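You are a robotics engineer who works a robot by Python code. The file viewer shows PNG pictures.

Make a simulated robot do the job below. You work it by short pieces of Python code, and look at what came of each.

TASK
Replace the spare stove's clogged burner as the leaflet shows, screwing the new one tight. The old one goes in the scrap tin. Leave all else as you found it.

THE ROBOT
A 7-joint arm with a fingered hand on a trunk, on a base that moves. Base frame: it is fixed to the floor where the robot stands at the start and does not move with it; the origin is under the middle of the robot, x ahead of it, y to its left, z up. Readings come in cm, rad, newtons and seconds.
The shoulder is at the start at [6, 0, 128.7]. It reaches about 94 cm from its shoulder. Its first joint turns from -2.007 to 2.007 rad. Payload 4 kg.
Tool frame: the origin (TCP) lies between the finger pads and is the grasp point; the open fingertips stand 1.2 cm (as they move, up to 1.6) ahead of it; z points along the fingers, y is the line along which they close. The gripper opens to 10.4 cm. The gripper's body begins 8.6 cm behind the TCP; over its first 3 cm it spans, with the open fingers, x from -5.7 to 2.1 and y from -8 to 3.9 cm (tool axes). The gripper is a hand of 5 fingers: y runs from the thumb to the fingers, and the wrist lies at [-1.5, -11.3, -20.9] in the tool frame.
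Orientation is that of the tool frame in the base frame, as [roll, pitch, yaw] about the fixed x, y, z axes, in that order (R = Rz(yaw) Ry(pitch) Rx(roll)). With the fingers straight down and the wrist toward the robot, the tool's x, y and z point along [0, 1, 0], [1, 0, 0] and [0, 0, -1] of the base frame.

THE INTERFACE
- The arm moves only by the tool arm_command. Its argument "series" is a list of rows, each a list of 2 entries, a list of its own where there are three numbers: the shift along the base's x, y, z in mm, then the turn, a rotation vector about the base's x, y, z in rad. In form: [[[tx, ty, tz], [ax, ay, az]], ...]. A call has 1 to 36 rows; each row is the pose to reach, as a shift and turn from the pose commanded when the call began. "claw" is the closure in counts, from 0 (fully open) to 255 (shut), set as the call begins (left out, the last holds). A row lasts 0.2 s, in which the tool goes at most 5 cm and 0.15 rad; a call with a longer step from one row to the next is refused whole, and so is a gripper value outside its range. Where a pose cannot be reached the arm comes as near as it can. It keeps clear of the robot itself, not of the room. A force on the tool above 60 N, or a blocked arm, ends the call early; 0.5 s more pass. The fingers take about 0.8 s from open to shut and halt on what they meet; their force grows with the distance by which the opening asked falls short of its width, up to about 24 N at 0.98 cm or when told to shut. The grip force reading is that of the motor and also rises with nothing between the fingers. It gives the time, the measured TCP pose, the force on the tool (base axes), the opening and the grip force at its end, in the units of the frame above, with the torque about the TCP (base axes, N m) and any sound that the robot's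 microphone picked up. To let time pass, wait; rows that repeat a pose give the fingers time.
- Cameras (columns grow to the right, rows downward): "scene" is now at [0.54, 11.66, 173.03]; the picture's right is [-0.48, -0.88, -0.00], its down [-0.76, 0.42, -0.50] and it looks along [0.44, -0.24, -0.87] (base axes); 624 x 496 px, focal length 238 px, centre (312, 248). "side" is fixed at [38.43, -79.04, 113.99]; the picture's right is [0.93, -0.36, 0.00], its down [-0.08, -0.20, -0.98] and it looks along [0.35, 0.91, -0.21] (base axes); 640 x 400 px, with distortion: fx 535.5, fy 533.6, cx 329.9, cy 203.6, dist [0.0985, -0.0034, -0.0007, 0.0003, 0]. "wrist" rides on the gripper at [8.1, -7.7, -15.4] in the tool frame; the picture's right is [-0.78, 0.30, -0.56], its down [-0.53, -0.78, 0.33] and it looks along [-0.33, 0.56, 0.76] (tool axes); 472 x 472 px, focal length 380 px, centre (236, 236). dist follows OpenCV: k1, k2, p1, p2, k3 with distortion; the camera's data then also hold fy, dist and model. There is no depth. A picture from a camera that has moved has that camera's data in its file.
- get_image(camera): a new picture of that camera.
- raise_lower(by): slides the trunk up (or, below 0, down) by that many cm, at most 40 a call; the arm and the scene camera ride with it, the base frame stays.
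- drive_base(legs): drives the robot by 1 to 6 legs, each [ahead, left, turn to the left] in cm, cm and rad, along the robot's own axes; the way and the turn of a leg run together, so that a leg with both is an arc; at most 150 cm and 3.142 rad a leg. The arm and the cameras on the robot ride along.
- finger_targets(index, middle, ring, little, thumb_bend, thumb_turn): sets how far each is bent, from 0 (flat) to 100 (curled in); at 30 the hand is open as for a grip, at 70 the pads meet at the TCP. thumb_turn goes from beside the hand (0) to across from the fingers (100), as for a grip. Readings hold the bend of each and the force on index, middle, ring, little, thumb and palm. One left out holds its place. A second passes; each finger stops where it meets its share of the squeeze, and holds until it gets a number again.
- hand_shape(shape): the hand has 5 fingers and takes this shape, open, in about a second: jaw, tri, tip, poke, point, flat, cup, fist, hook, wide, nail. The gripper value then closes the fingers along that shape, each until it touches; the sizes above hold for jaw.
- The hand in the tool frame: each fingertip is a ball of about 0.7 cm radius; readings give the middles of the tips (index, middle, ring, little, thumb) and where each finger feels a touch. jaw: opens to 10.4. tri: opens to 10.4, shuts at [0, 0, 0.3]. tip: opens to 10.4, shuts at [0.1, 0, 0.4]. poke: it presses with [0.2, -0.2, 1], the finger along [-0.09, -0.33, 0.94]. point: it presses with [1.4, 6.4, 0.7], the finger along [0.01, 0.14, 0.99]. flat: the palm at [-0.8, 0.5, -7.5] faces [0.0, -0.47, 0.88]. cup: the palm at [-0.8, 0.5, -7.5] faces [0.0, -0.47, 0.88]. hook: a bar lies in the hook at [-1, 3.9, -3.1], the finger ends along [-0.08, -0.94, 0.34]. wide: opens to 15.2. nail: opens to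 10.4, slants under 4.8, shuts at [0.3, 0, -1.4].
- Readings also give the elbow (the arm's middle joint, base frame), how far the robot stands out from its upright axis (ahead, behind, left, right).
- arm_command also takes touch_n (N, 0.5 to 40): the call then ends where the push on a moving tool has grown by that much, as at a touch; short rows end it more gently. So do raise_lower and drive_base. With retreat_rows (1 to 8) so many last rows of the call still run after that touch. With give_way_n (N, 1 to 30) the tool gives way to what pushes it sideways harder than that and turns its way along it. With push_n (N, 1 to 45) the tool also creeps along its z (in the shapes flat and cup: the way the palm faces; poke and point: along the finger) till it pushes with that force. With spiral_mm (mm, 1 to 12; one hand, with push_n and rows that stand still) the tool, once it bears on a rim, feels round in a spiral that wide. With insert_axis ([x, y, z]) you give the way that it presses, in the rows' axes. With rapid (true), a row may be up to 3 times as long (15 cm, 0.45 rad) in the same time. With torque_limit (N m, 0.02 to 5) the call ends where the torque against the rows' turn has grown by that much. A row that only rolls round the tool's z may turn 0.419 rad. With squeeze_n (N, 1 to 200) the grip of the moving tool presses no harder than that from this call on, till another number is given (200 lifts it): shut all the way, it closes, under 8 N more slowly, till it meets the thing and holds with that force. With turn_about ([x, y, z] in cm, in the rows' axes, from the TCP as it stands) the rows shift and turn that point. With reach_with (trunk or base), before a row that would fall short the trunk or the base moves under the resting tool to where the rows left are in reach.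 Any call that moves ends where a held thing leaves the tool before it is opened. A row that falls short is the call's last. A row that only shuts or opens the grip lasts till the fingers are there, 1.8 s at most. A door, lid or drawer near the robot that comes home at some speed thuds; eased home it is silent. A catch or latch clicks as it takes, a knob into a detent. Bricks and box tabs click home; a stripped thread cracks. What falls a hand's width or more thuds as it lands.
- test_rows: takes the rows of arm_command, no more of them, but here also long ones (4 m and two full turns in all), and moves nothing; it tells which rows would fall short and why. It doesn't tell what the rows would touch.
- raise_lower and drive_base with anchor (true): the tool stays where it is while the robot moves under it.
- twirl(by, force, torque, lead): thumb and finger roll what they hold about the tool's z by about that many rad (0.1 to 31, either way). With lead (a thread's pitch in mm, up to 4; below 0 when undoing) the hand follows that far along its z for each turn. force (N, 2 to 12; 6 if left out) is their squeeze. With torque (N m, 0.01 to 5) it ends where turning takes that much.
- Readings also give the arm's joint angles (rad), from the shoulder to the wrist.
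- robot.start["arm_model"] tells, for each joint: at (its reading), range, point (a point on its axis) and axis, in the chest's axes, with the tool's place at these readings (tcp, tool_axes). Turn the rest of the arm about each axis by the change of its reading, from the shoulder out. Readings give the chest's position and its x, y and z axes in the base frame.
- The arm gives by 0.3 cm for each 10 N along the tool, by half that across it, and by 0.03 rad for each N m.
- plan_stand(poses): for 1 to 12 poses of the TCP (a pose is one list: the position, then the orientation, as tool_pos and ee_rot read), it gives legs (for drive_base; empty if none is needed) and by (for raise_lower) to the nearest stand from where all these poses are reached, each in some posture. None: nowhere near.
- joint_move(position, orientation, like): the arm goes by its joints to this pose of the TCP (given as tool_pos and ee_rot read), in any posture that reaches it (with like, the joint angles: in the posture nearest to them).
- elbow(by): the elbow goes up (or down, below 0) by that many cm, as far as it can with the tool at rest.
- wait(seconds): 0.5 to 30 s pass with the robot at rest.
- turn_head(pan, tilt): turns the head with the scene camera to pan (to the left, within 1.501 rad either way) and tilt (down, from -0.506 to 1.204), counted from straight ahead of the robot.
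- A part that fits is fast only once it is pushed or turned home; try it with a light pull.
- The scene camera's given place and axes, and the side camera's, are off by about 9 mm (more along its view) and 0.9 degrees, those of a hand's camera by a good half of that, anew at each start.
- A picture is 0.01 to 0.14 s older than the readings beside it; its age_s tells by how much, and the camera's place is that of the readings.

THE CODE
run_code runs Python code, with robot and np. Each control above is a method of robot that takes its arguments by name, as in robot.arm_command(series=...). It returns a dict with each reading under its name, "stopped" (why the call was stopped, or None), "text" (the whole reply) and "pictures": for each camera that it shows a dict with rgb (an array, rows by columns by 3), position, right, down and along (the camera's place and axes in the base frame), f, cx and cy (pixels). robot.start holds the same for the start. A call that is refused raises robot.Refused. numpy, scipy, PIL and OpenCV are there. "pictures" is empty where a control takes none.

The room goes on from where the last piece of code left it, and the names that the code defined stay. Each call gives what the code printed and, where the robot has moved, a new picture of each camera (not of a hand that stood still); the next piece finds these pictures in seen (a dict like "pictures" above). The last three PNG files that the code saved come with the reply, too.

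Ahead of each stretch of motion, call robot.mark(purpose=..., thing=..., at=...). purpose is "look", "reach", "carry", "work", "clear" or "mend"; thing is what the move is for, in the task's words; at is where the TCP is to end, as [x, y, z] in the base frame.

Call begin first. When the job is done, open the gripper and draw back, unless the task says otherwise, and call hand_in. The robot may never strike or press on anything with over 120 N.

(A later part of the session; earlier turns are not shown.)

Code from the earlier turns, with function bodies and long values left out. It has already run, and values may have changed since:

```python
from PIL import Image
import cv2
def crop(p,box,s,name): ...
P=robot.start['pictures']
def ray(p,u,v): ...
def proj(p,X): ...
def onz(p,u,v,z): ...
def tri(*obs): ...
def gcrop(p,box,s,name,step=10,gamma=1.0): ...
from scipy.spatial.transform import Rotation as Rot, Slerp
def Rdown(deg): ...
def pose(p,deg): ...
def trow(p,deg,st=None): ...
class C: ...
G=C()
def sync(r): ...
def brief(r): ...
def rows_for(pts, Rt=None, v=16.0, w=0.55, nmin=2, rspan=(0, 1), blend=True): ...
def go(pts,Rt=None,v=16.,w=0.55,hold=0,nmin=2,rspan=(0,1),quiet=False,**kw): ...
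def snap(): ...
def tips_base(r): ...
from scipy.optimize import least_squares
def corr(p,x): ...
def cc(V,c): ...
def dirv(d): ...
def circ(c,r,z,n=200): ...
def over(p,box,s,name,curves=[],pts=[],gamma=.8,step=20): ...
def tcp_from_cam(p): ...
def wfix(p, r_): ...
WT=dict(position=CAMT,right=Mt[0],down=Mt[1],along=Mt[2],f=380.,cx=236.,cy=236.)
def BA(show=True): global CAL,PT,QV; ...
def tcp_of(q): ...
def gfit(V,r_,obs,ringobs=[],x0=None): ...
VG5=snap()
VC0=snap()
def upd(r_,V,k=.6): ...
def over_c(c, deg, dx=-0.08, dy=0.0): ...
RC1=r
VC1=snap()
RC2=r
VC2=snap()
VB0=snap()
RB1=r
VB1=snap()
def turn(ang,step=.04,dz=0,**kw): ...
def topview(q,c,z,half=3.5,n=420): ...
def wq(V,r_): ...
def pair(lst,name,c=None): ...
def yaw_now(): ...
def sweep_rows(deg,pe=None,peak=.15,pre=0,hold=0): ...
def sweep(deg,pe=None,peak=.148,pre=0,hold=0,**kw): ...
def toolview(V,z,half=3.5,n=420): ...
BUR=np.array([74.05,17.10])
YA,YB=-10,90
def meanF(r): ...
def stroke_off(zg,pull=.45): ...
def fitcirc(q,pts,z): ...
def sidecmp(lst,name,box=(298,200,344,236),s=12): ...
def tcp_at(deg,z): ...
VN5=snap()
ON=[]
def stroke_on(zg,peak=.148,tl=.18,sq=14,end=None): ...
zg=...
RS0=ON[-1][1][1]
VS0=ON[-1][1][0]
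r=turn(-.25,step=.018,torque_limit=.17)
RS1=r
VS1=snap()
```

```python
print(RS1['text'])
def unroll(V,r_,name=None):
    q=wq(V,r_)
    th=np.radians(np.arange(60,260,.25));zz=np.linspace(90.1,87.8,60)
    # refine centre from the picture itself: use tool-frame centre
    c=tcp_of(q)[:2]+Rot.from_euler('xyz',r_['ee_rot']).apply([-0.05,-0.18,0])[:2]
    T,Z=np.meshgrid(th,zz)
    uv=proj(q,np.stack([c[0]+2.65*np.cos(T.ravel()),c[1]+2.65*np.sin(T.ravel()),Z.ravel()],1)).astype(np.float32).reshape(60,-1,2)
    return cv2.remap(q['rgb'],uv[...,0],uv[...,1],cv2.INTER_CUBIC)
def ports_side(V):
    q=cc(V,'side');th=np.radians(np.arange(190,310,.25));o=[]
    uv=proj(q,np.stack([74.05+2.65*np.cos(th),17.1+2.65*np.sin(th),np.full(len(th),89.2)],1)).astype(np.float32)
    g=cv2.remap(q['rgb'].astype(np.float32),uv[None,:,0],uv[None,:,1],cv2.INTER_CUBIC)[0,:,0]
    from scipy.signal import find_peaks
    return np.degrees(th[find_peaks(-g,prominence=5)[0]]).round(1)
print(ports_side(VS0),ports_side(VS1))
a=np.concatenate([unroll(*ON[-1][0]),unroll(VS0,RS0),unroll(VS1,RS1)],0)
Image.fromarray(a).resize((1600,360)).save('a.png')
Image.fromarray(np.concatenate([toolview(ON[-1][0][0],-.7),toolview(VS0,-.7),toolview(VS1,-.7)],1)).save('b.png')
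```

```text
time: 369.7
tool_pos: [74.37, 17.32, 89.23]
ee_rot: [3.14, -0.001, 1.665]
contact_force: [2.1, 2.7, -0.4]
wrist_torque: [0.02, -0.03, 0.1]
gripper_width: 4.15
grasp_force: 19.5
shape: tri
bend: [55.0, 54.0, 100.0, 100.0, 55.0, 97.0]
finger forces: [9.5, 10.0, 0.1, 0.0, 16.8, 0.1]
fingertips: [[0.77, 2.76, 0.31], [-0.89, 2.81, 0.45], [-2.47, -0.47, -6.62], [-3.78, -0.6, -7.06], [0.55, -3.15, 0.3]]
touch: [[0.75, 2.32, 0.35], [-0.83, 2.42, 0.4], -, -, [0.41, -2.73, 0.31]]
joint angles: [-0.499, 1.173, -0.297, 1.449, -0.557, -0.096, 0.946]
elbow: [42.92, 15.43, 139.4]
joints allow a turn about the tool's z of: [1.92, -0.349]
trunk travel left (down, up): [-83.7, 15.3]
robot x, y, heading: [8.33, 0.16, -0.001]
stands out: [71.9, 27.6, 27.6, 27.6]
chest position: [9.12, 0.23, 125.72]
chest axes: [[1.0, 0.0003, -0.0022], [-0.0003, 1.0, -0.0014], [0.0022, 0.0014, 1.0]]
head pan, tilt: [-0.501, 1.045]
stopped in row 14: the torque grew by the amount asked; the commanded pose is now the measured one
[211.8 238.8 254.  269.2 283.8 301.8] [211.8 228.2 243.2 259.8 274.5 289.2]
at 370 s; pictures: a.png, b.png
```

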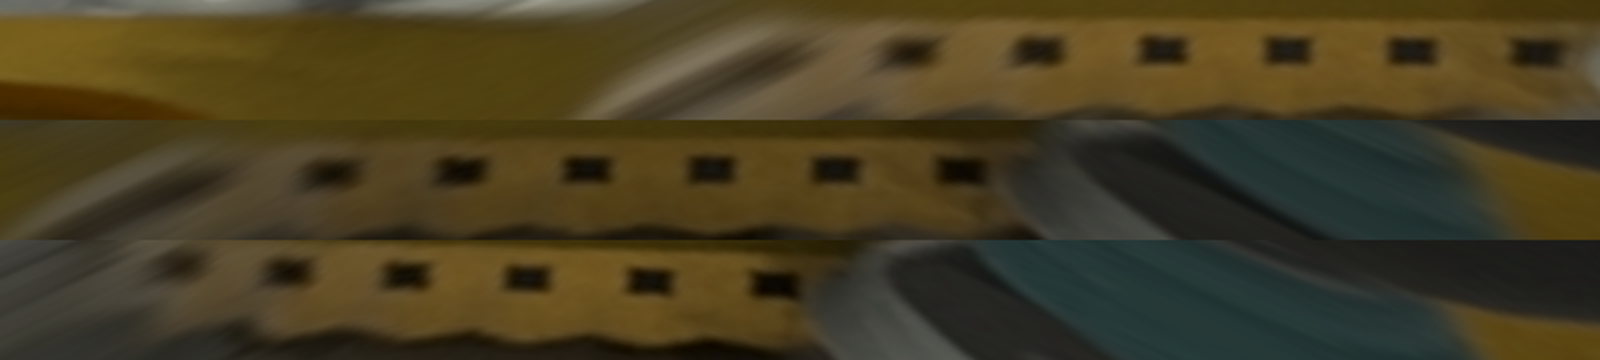

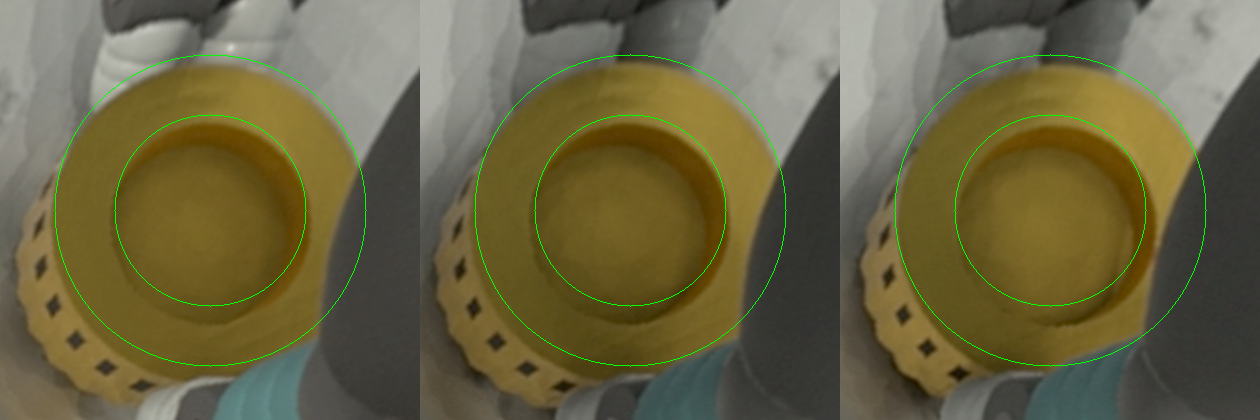

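```python
G.p=np.array([74.35,17.30,89.25])
r=sweep(35,tcp_at(35,89.25),pre=1,claw=90)
VV=snap(); upd(r,VV,.4)
r=robot.arm_command(series=[[[0,0,0],[0,0,0]]],claw=255,squeeze_n=24); brief(r)
RS2=r;VS2=snap()
r=turn(-.3,step=.02,torque_limit=.3)
RS3=r;VS3=snap()
print(ports_side(VS1),ports_side(VS2),ports_side(VS3),sep='\n')
Image.fromarray(np.concatenate([toolview(VS2,-.7),toolview(VS3,-.7)],1)).save('b.png')
```

```text
time:372.4 | stopped:None | tool_pos:[74.12, 17.16, 89.34] | ee_rot:[-3.138, 0.005, 2.176] | contact_force:[-0.1, -0.1, 0.2] | wrist_torque:[-0.04, -0.02, 0.01] | gripper_width:6.77 | grasp_force:0.0 | finger forces:[0.1, 0.0, 0.0, 0.0, 0.0, 0.0]
   > joints allow a turn about the tool's z of: [0.0, 0.0]
meas-cmd [-0.12 -0.06  0.08]
time:373.8 | stopped:None | tool_pos:[74.01, 17.04, 89.3] | ee_rot:[-3.138, 0.003, 2.176] | contact_force:[0.3, 0.2, -0.6] | wrist_torque:[0.03, -0.05, 0.09] | gripper_width:4.42 | grasp_force:23.9 | finger forces:[10.2, 10.8, 0.1, 0.0, 20.4, 0.0]
   > mean force: [0.38, 0.28, -0.04]
   > touch: [[0.8, 2.47, 0.37], [-0.84, 2.5, 0.41], -, -, [-0.03, -2.81, 0.27]]
   > joints allow a turn about the tool's z of: [0.0, 0.0]
time:377.6 | stopped:stopped in row 10: the torque grew by the amount asked; the commanded pose is now the measured one | tool_pos:[74.06, 17.31, 89.29] | ee_rot:[3.14, -0.001, 2.015] | contact_force:[2.6, 3.9, 0.1] | wrist_torque:[0.02, -0.05, 0.28] | gripper_width:3.98 | grasp_force:24.1 | finger forces:[11.3, 14.5, 0.0, 0.1, 21.3, 0.1]
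   > touch: [[0.82, 2.31, 0.43], [-0.86, 2.47, 0.43], -, -, [-0.12, -2.54, 0.31]]
   > joints allow a turn about the tool's z of: [2.443, 0.0]
[211.8 228.2 243.2 259.8 274.5 289.2]
[230.8 242.8 259.5 274.5 289.2]
[216.8 226.  243.  259.5 274.2 289. ]
at 378 s; pictures: scene, wrist, side, b.png
```

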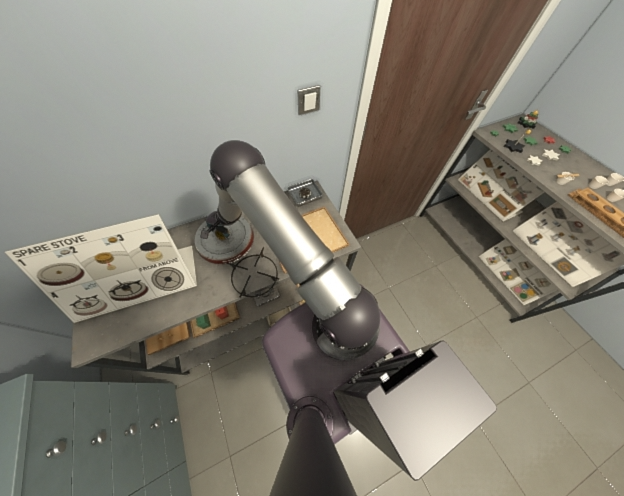

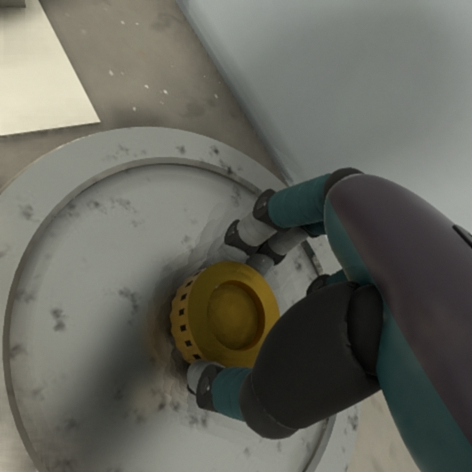

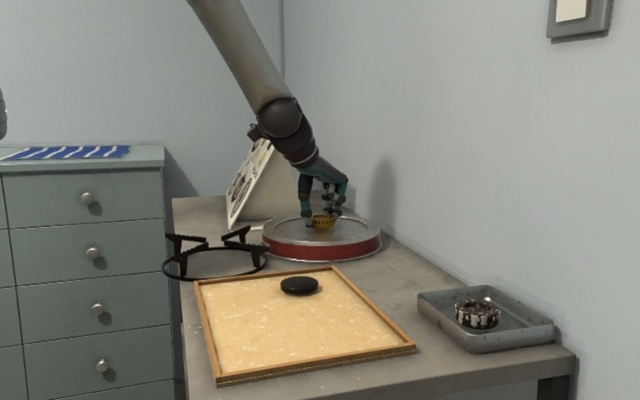

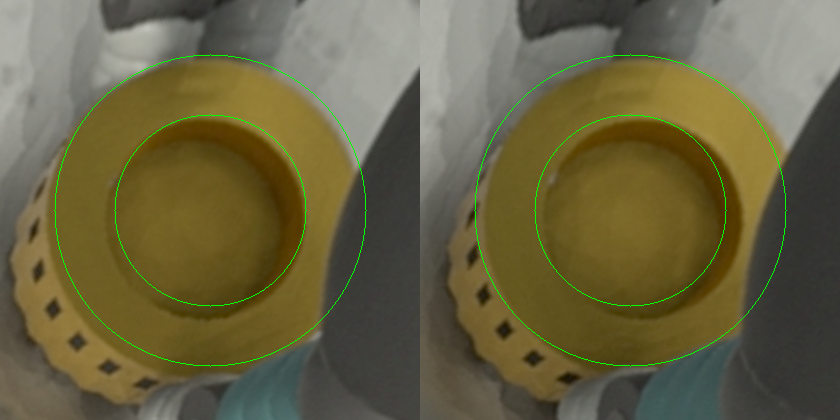

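```python
r=turn(-.14,step=.015,torque_limit=.16)
RS4=r;VS4=snap()
print(ports_side(VS3),ports_side(VS4),sep='\n')
Image.fromarray(np.concatenate([toolview(VS3,-.7),toolview(VS4,-.7)],1)).save('a.png')
sidecmp([P,VS4],'b.png',box=(255,205,390,270),s=6)
```

```text
time:380.4 | stopped:stopped in row 7: the torque grew by the amount asked; the commanded pose is now the measured one | tool_pos:[74.05, 17.46, 89.32] | ee_rot:[3.139, -0.003, 1.957] | contact_force:[-1.5, 1.6, 0.4] | wrist_torque:[-0.01, -0.04, 0.41] | gripper_width:3.96 | grasp_force:24.2 | finger forces:[11.4, 13.3, 0.0, 0.0, 22.6, 0.0]
   > touch: [[0.71, 2.35, 0.4], [-0.82, 2.45, 0.39], -, -, [0.0, -2.71, 0.35]]
   > joints allow a turn about the tool's z of: [2.269, -0.175]
[216.8 226.  243.  259.5 274.2 289. ]
[211.  227.5 243.  259.8 274.5 289.2]
at 380 s; pictures: scene, wrist, side, a.png, b.png
```

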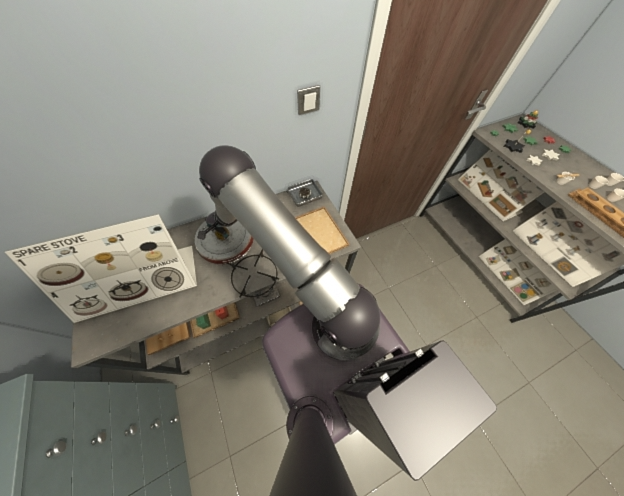

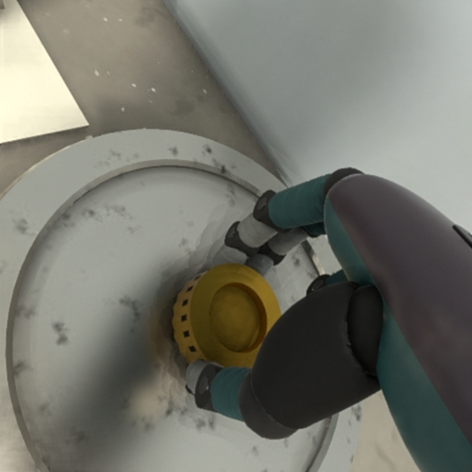

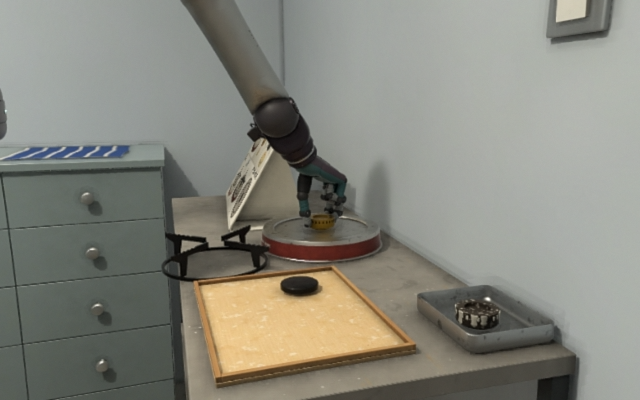

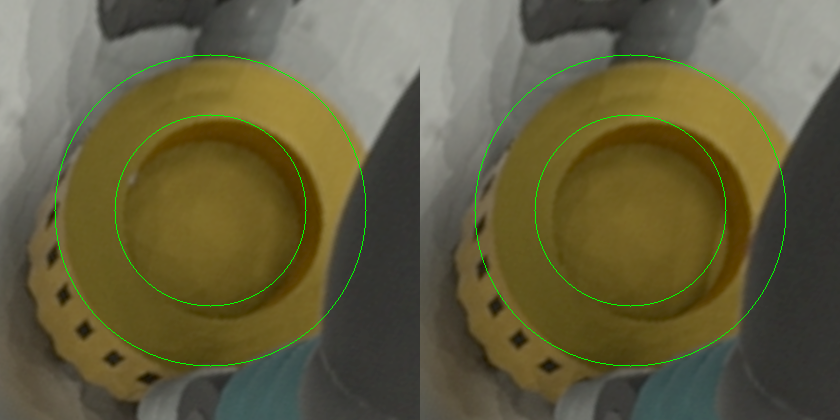

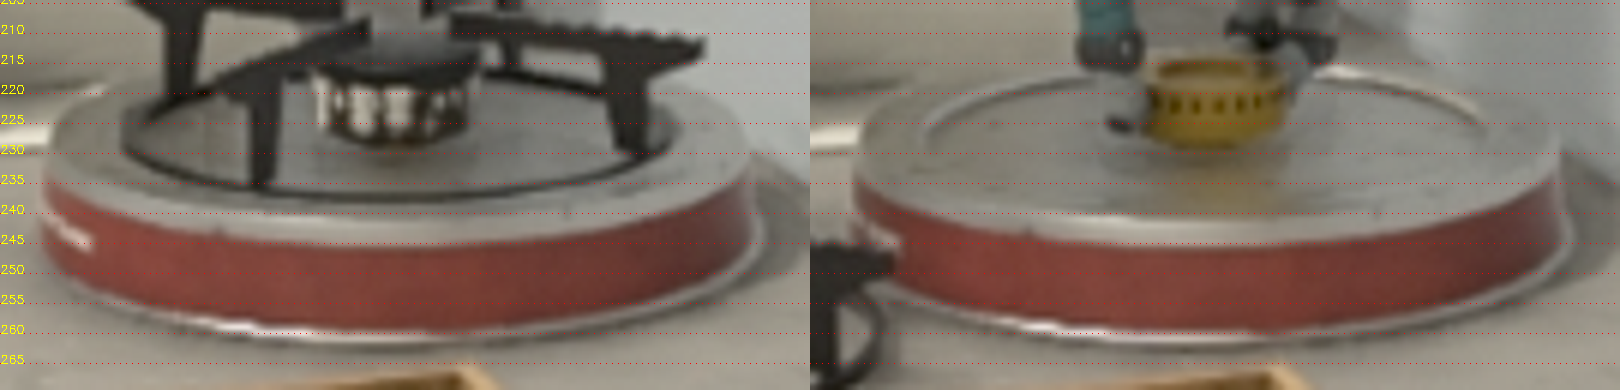

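```python
G.p=np.array([74.05,17.40,89.3])
robot.mark(purpose='clear',thing='new burner',at=[73,15,94])
r=robot.arm_command(series=[[[0,0,0],[0,0,0]]],claw=66); brief(r)
CP=np.array([61.85,-6.3])
robot.mark(purpose='reach',thing='burner cap',at=[*CP,85.8])
r=go([[G.p[0],G.p[1],94],[66,2,94],[*over_c(CP,20,-0.03,-0.13),91.5],[*over_c(CP,20,-0.03,-0.13),88.8]],Rdown(20),v=16)
RK0=r;VK0=snap(); upd(r,VK0,.7)
over(wq(VK0,r),(100,220,300,430),5,'a.png',[circ(CP,2.85,85.68)],list(tips_base(r)),gamma=.8)
over(cc(VK0,'side'),(255,230,355,320),10,'b.png',[circ(CP,2.85,85.68),circ(CP,2.85,85.18)],list(tips_base(r)),step=10,gamma=.8)
```

```text
time:382.1 | stopped:None | tool_pos:[74.07, 17.42, 89.34] | ee_rot:[3.138, -0.002, 1.943] | contact_force:[0.4, -0.8, -0.7] | wrist_torque:[0.0, 0.01, -0.01] | gripper_width:7.78 | grasp_force:0.0 | finger forces:[0.0, 0.0, 0.0, 0.0, 0.0, 0.0]
   > mean force: [-0.23, 0.42, 0.09]
   > joints allow a turn about the tool's z of: [2.269, -0.175]
time:385.9 | stopped:None | tool_pos:[61.96, -6.14, 88.83] | ee_rot:[-3.14, -0.005, 1.907] | contact_force:[-0.5, 0.1, -0.3] | wrist_torque:[-0.01, 0.02, 0.04] | gripper_width:7.78 | grasp_force:0.1 | finger forces:[0.0, 0.1, 0.1, 0.0, 0.0, 0.0]
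   > joints allow a turn about the tool's z of: [4.014, -5.411]
meas-cmd [-0.08  0.06 -0.01]
at 386 s; pictures: scene, wrist, side, a.png, b.png
```

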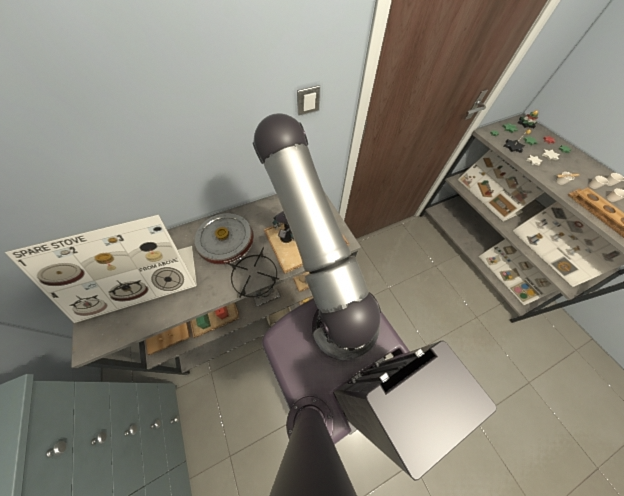

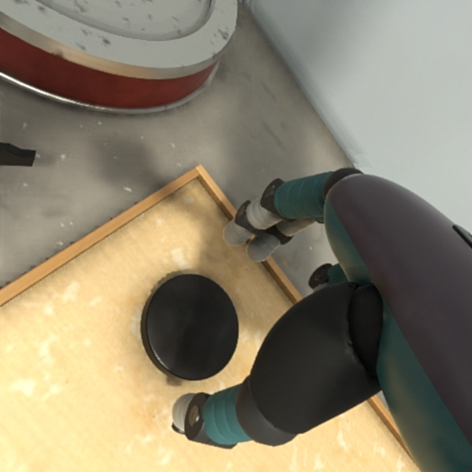

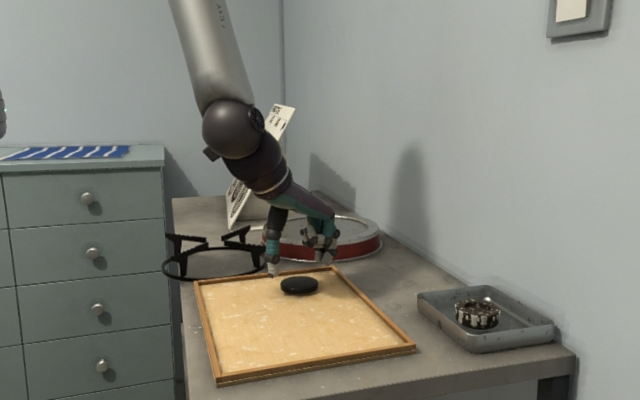

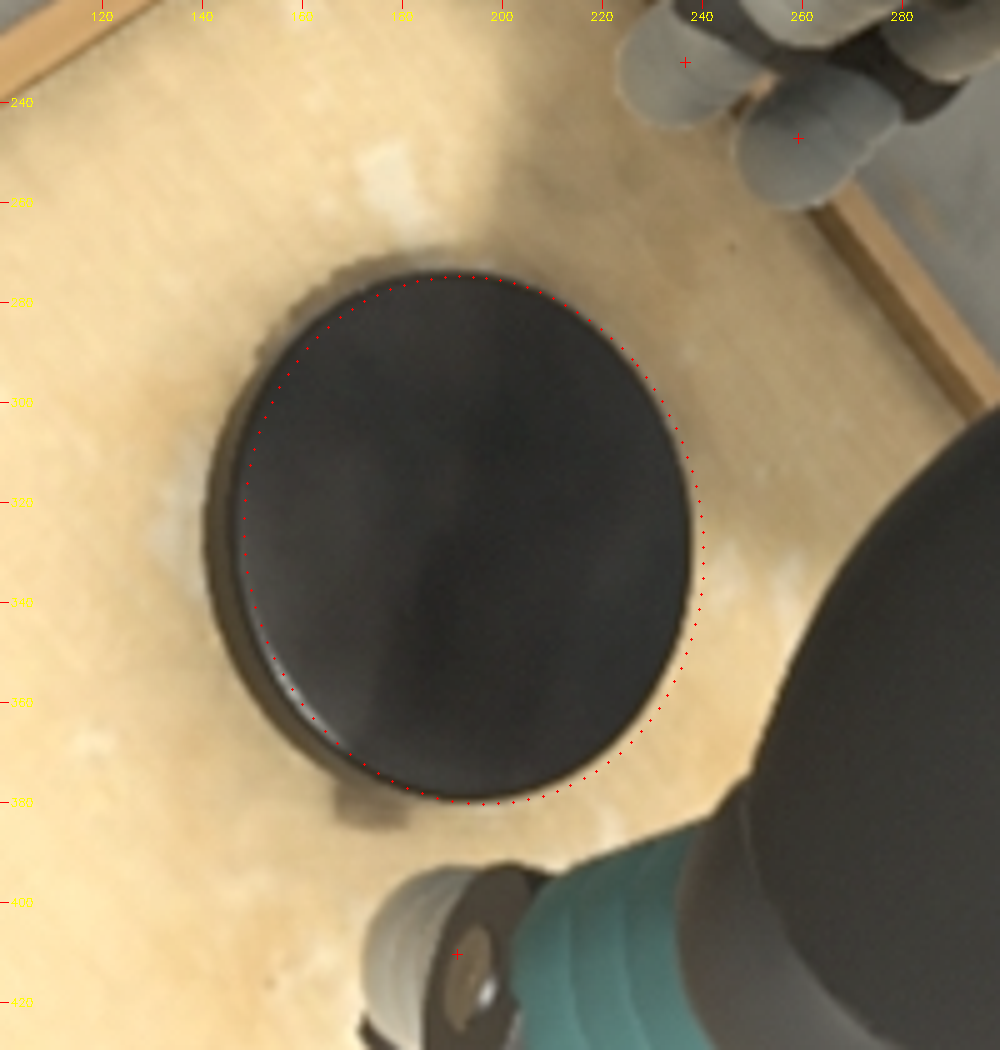

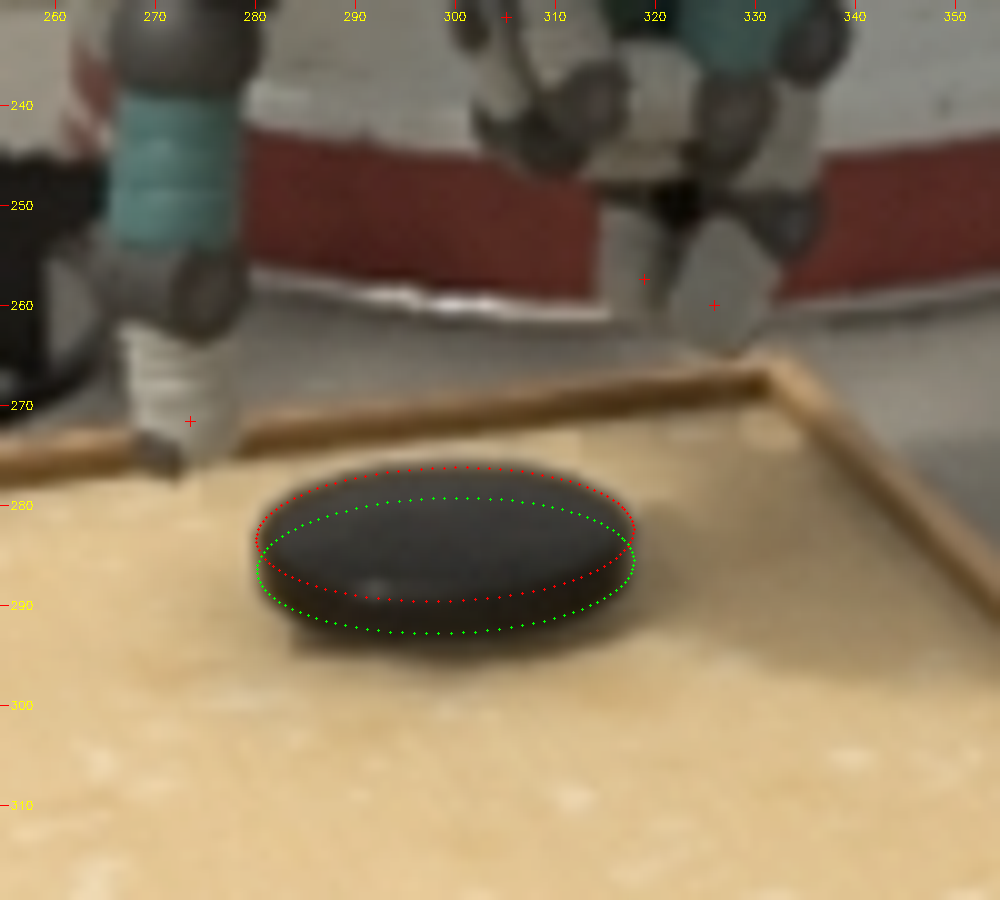

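```python
G.R=Rot.from_euler('xyz',[np.pi,-0.002,1.908])
CP=np.array([61.81,-6.2])
r=go([*over_c(CP,20,-0.03,-0.13),85.85],Rdown(20),v=6)
r=robot.arm_command(series=[[[0,0,0],[0,0,0]]],claw=255,squeeze_n=10); brief(r)
RK1=r;VK1=snap()
assert 4.7<r['gripper_width']<5.6
robot.mark(purpose='carry',thing='burner cap',at=[*BUR,90.55])
t=over_c(BUR,20,-0.03,-0.13)
r=go([[G.p[0],G.p[1],90],[67,4,95],[*t,95],[*t,93.3]],v=15,hold=1)
RK2=r;VK2=snap(); upd(r,VK2,.5)
Image.fromarray(np.concatenate([toolview(VC1,.1),toolview(VK1,.1),toolview(VK2,.1)],1)).save('a.png')
over(wq(VK2,r),(100,220,300,430),5,'b.png',[circ(BUR,2.67,89.95),circ(BUR,2.6,88.05)],gamma=.8)
sidecmp([VC2,VK2],'c.png',box=(295,185,345,235))
```

```text
time:387.2 | stopped:None | tool_pos:[61.93, -5.95, 85.89] | ee_rot:[3.137, 0.0, 1.916] | contact_force:[-0.4, -0.1, -0.2] | wrist_torque:[-0.01, 0.01, 0.03] | gripper_width:7.78 | grasp_force:0.0 | finger forces:[0.0, 0.0, 0.1, 0.1, 0.1, 0.0]
   > joints allow a turn about the tool's z of: [4.014, -5.411]
time:388.9 | stopped:None | tool_pos:[61.88, -6.0, 85.84] | ee_rot:[3.137, 0.0, 1.913] | contact_force:[-0.3, 0.3, 0.2] | wrist_torque:[-0.01, 0.01, 0.02] | gripper_width:5.13 | grasp_force:10.4 | finger forces:[4.2, 4.3, 0.0, 0.2, 8.8, 0.1]
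   > mean force: [-0.07, 0.03, 0.04]
   > touch: [[0.65, 2.84, 0.34], [-0.78, 2.85, 0.43], -, -, [0.01, -2.84, 0.32]]
   > joints allow a turn about the tool's z of: [4.014, -5.411]
time:392.6 | stopped:None | tool_pos:[74.07, 17.26, 93.25] | ee_rot:[3.136, 0.002, 1.913] | contact_force:[0.4, -0.1, -0.6] | wrist_torque:[0.0, 0.02, 0.02] | gripper_width:5.07 | grasp_force:9.5 | finger forces:[4.5, 5.4, 0.1, 0.1, 9.6, 0.0]
   > touch: [[0.67, 2.71, 0.36], [-0.68, 2.84, 0.4], -, -, [0.04, -2.98, 0.39]]
   > joints allow a turn about the tool's z of: [2.443, -0.175]
meas-cmd [-0.14  0.08 -0.13]
at 393 s; pictures: scene, wrist, side, a.png, b.png, c.png
```

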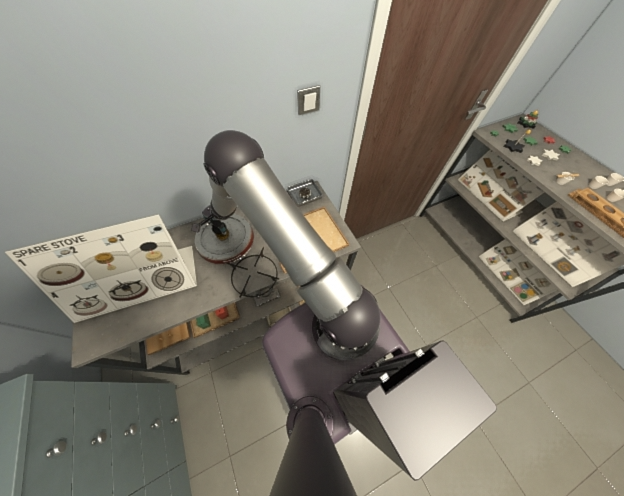

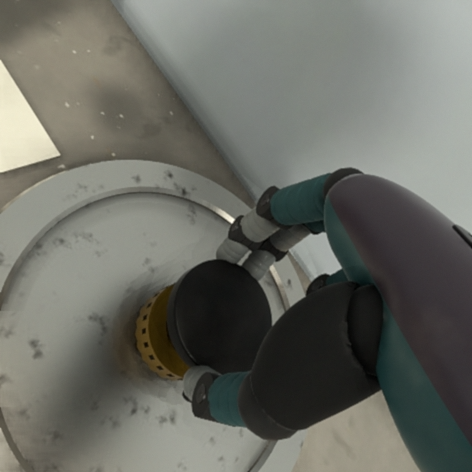

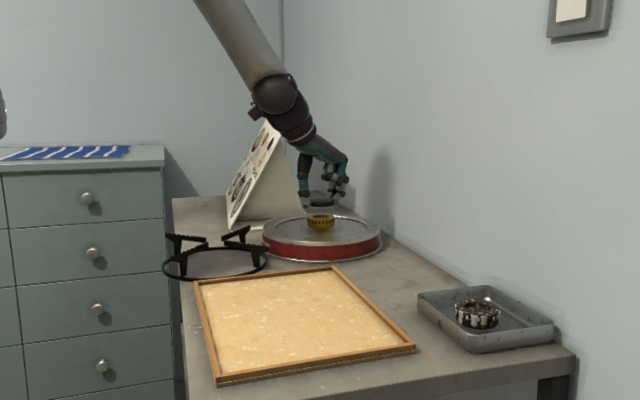

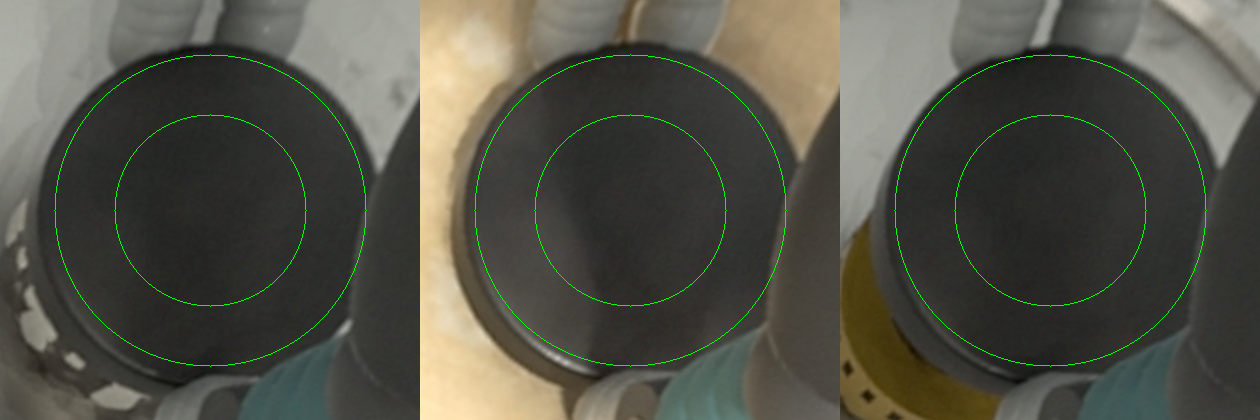

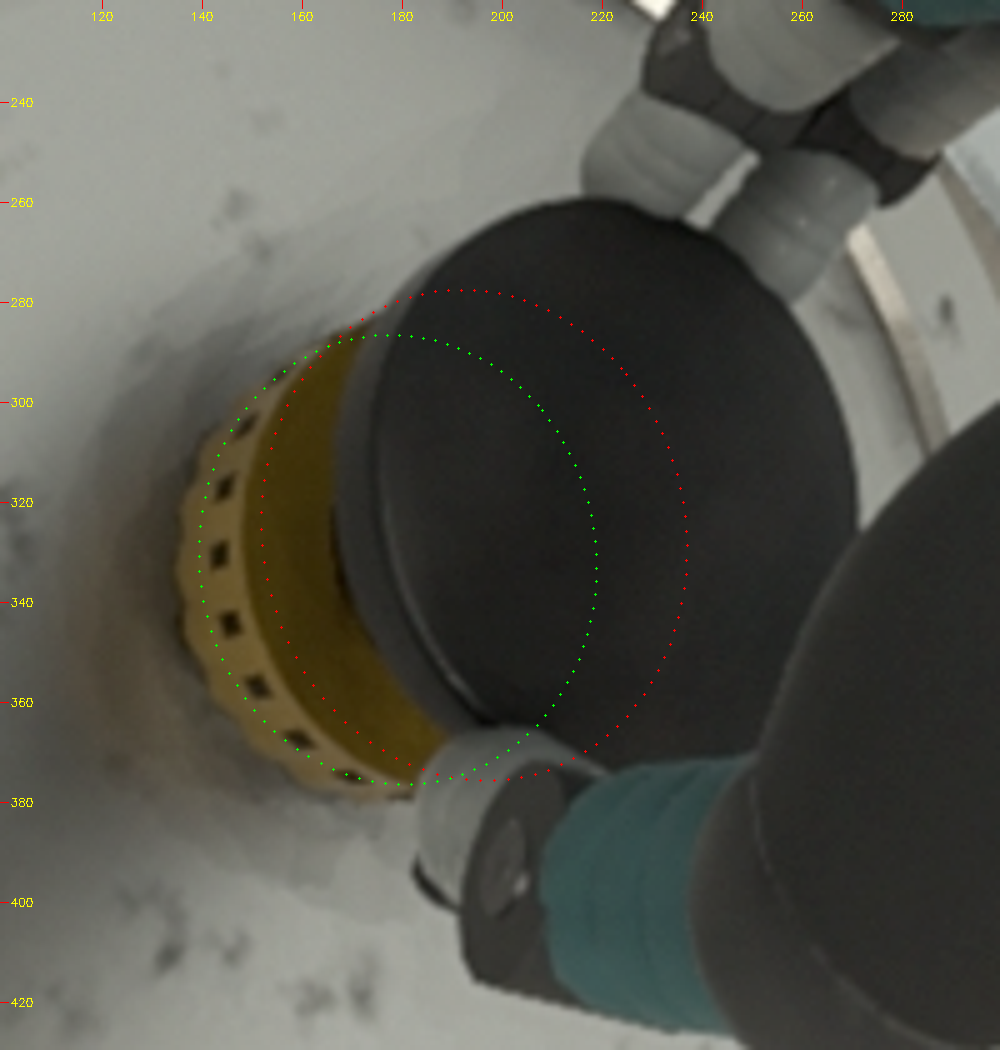

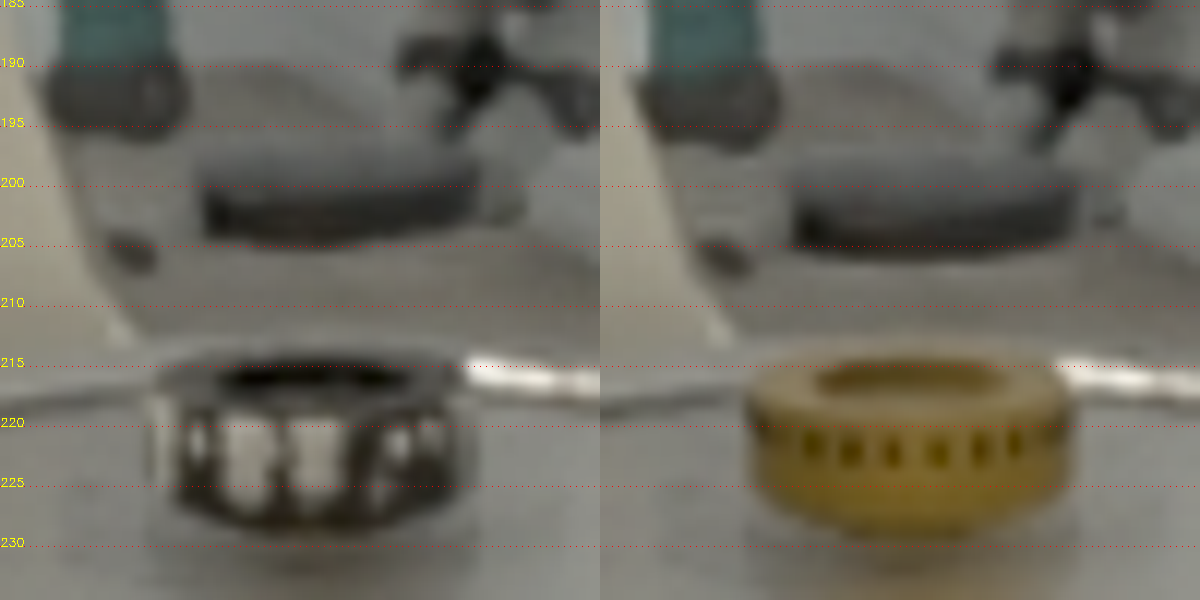

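```python
def shift_between(qa,qb,z=87.35,mask_r=(3.5,8.8),ang=(60,200)):
    half=10;n=500
    A=cv2.cvtColor(topview(qa,BUR,z,half,n),cv2.COLOR_RGB2GRAY).astype(np.float32);B=cv2.cvtColor(topview(qb,BUR,z,half,n),cv2.COLOR_RGB2GRAY).astype(np.float32)
    g=np.linspace(half,-half,n);X,Y=np.meshgrid(g,g,indexing='ij');R=np.hypot(X,Y);T=np.degrees(np.arctan2(Y,X))%360
    M=((R>mask_r[0])&(R<mask_r[1])&(T>ang[0])&(T<ang[1])&(cv2.erode(np.minimum(A,B),np.ones((15,15)))>5)).astype(np.uint8)
    hp=lambda I:cv2.GaussianBlur(I,(0,0),1.5)-cv2.GaussianBlur(I,(0,0),7)
    A,B=hp(A),hp(B);best=[]
    for dx in range(-18,19):
        for dy in range(-18,19):
            Bs=np.roll(B,(-dx,-dy),(0,1));best.append(((A*Bs*M).sum()/np.sqrt((A*A*M).sum()*(Bs*Bs*M).sum()),dx,dy))
    c,dx,dy=max(best);return np.array([-dx,-dy])*2*half/n,c   # apparent place in b minus that in a
qa,qb=wq(VC2,RC2),wq(VK2,RK2)
d,c=shift_between(qa,qb,mask_r=(4.5,8.5));print(d,c)
print('tcp a',tcp_of(qa).round(2),'tcp b',tcp_of(qb).round(2),'b in frame of a',(tcp_of(qb)[:2]-d).round(2))
q1=wq(VC1,RC1);d1,c1=shift_between(qa,q1,mask_r=(4.5,8.5));print('grasp pose in frame of a',(tcp_of(q1)[:2]-d1).round(2),c1,tcp_of(q1)[2])
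# burner rim in picture b
e=[(360,338),(290,392),(256,460),(246,530),(258,610),(295,690),(350,748),(410,779)]
X=np.array([onz(qb,100+x/5-.5,220+y/5-.5,89.95) for x,y in e])[:,:2]
s=least_squares(lambda x:np.linalg.norm(X-x,axis=1)-2.68,BUR);print('burner in b',s.x.round(2),s.fun.round(2))
# cap in tool frame
wt=corr(WT,CAL['wrist'])
for nm,e in (('now',[(600,198),(480,232),(400,330),(379,460),(405,600),(460,690),(740,245),(820,350),(858,500)]),('then',[(590,143),(470,178),(385,280),(362,400),(385,540),(450,640),(730,190),(815,295),(856,440)])):
    y0=220 if nm=='now' else 230
    print(nm,fitcirc(wt,[(100+x/5-.5,y0+y/5-.5) for x,y in e],.1))
```

```text
[-0.2  -0.12] 0.6892136
tcp a [74.19 17.06 93.43] tcp b [74.01 17.28 93.16] b in frame of a [74.21 17.4 ]
grasp pose in frame of a [74.16 17.2 ] 0.8126292 90.43362746114953
burner in b [73.86 17.08] [-0.11  0.01  0.04  0.04  0.01 -0.   -0.03 -0.06]
now (array([-0.111, -0.029,  2.826]), np.float64(0.063))
then (array([-0.032, -0.071,  2.872]), np.float64(0.037))
at 393 s; pictures: none, as the robot has not moved
```

```python
t=G.p[:2]+[-.14,-.12]
r=go([[*t,92.3],[*t,90.1]],v=2.5,touch_n=3.5)
RK3=r;VK3=snap()
sidecmp([VC1,VK3],'c.png',box=(295,190,345,235))
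Image.fromarray(np.concatenate([toolview(VC1,.1,4.5),toolview(VK3,.1,4.5)],1)).save('a.png')
```

```text
time:395.1 | stopped:stopped in row 10: the force on the tool changed by as much as was asked; the commanded pose now lies on the row's line, as far along as the tool got | tool_pos:[74.18, 17.06, 90.61] | ee_rot:[3.136, 0.002, 1.917] | contact_force:[0.0, 0.2, 1.0] | wrist_torque:[-0.01, 0.03, 0.01] | gripper_width:5.09 | grasp_force:10.0 | finger forces:[4.8, 5.4, 0.1, 0.0, 9.7, 0.0]
   > touch: [[0.76, 2.72, 0.37], [-0.68, 2.72, 0.48], -, -, [-0.07, -2.92, 0.27]]
   > joints allow a turn about the tool's z of: [2.269, -0.175]
at 395 s; pictures: scene, wrist, side, c.png, a.png
```

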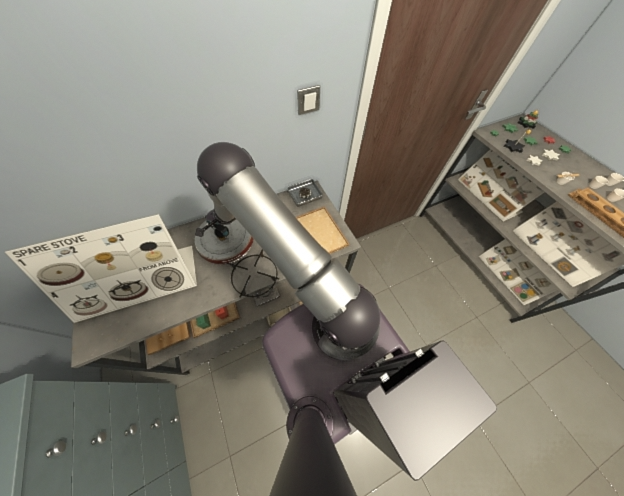

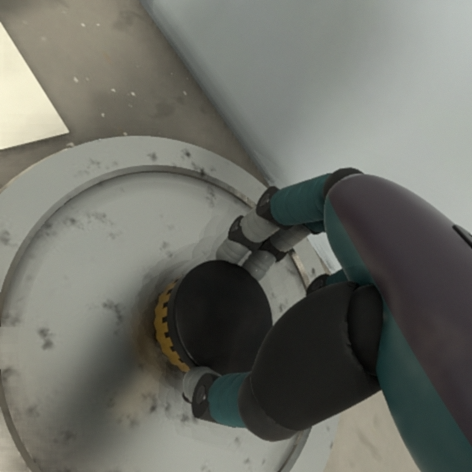

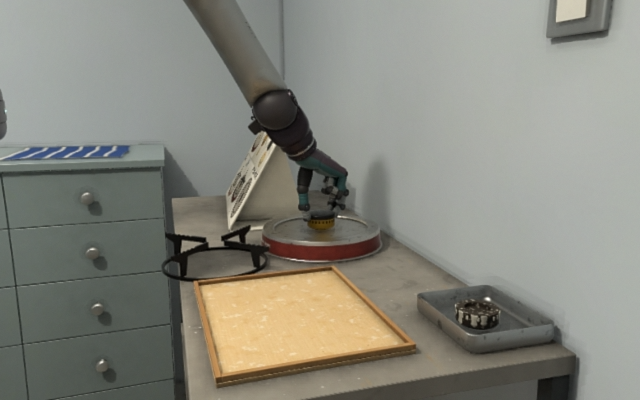

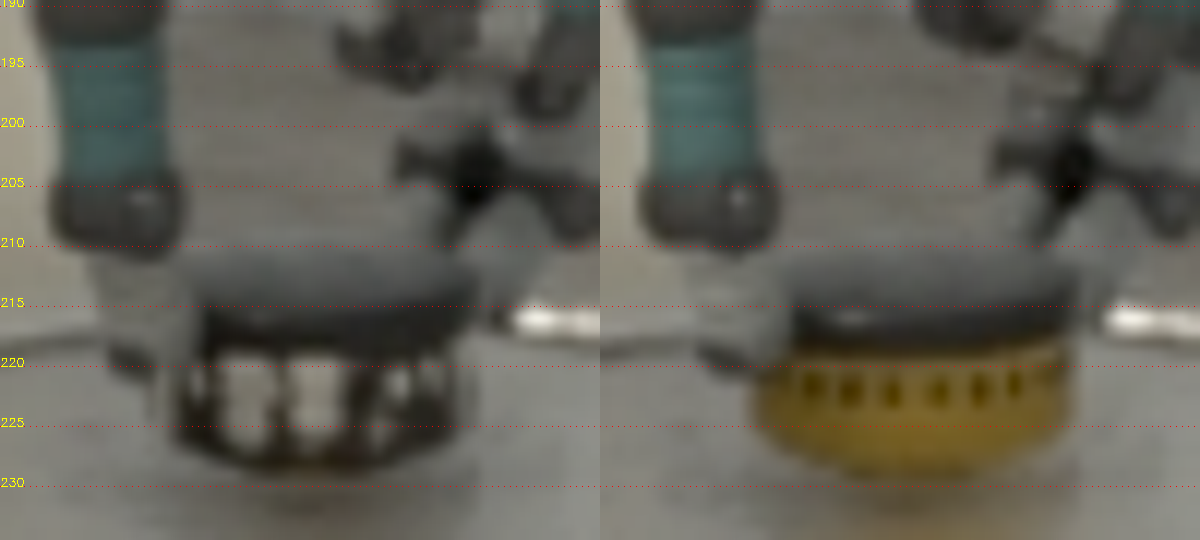

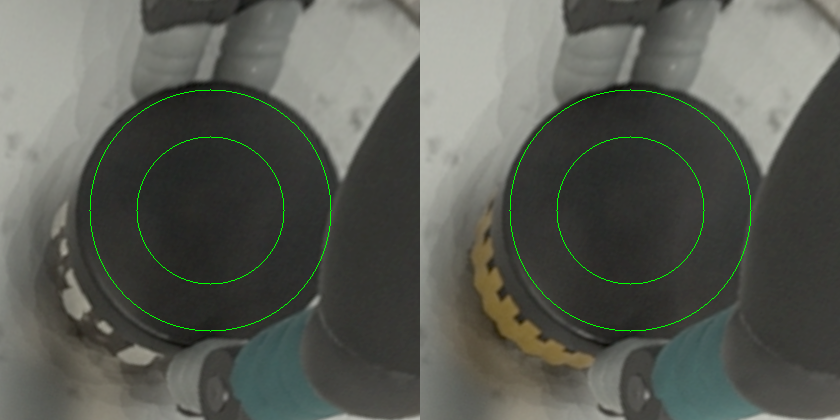

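```python
G.R=Rdown(20)
robot.mark(purpose='clear',thing='burner cap',at=[72,16,96])
r=robot.arm_command(series=[[[0,0,0],[0,0,0]]],claw=75); brief(r)
r=go([[G.p[0],G.p[1],94],[70,15.5,96.5]],Rdown(28),v=12,rspan=(.3,1))
RK4=r;VK4=snap();upd(r,VK4,.5)
sidecmp([VC0,VK4],'c.png',box=(295,200,345,235))
gcrop(VK4['side'],(150,210,290,300),8,'a.png',gamma=.7)
gcrop(VG5['wrist'],(0,130,300,472),3.3,'b.png',step=20,gamma=.7)
```

```text
time:396.6 | stopped:None | tool_pos:[74.16, 17.03, 90.62] | ee_rot:[3.136, 0.003, 1.914] | contact_force:[-0.3, -0.5, -0.3] | wrist_torque:[0.0, 0.0, 0.02] | gripper_width:7.48 | grasp_force:0.0 | finger forces:[0.0, 0.1, 0.0, 0.0, 0.0, 0.1]
   > mean force: [0.17, 0.23, 0.01]
   > joints allow a turn about the tool's z of: [2.269, -0.175]
time:398.3 | stopped:None | tool_pos:[69.79, 15.58, 96.56] | ee_rot:[3.133, -0.002, 2.057] | contact_force:[0.9, -0.5, -0.5] | wrist_torque:[-0.01, 0.02, -0.02] | gripper_width:7.48 | grasp_force:0.0 | finger forces:[0.0, 0.1, 0.0, 0.0, 0.0, 0.0]
   > joints allow a turn about the tool's z of: [3.316, 0.0]
meas-cmd [-0.23  0.06  0.01]
at 398 s; pictures: scene, wrist, side, c.png, a.png, b.png
```

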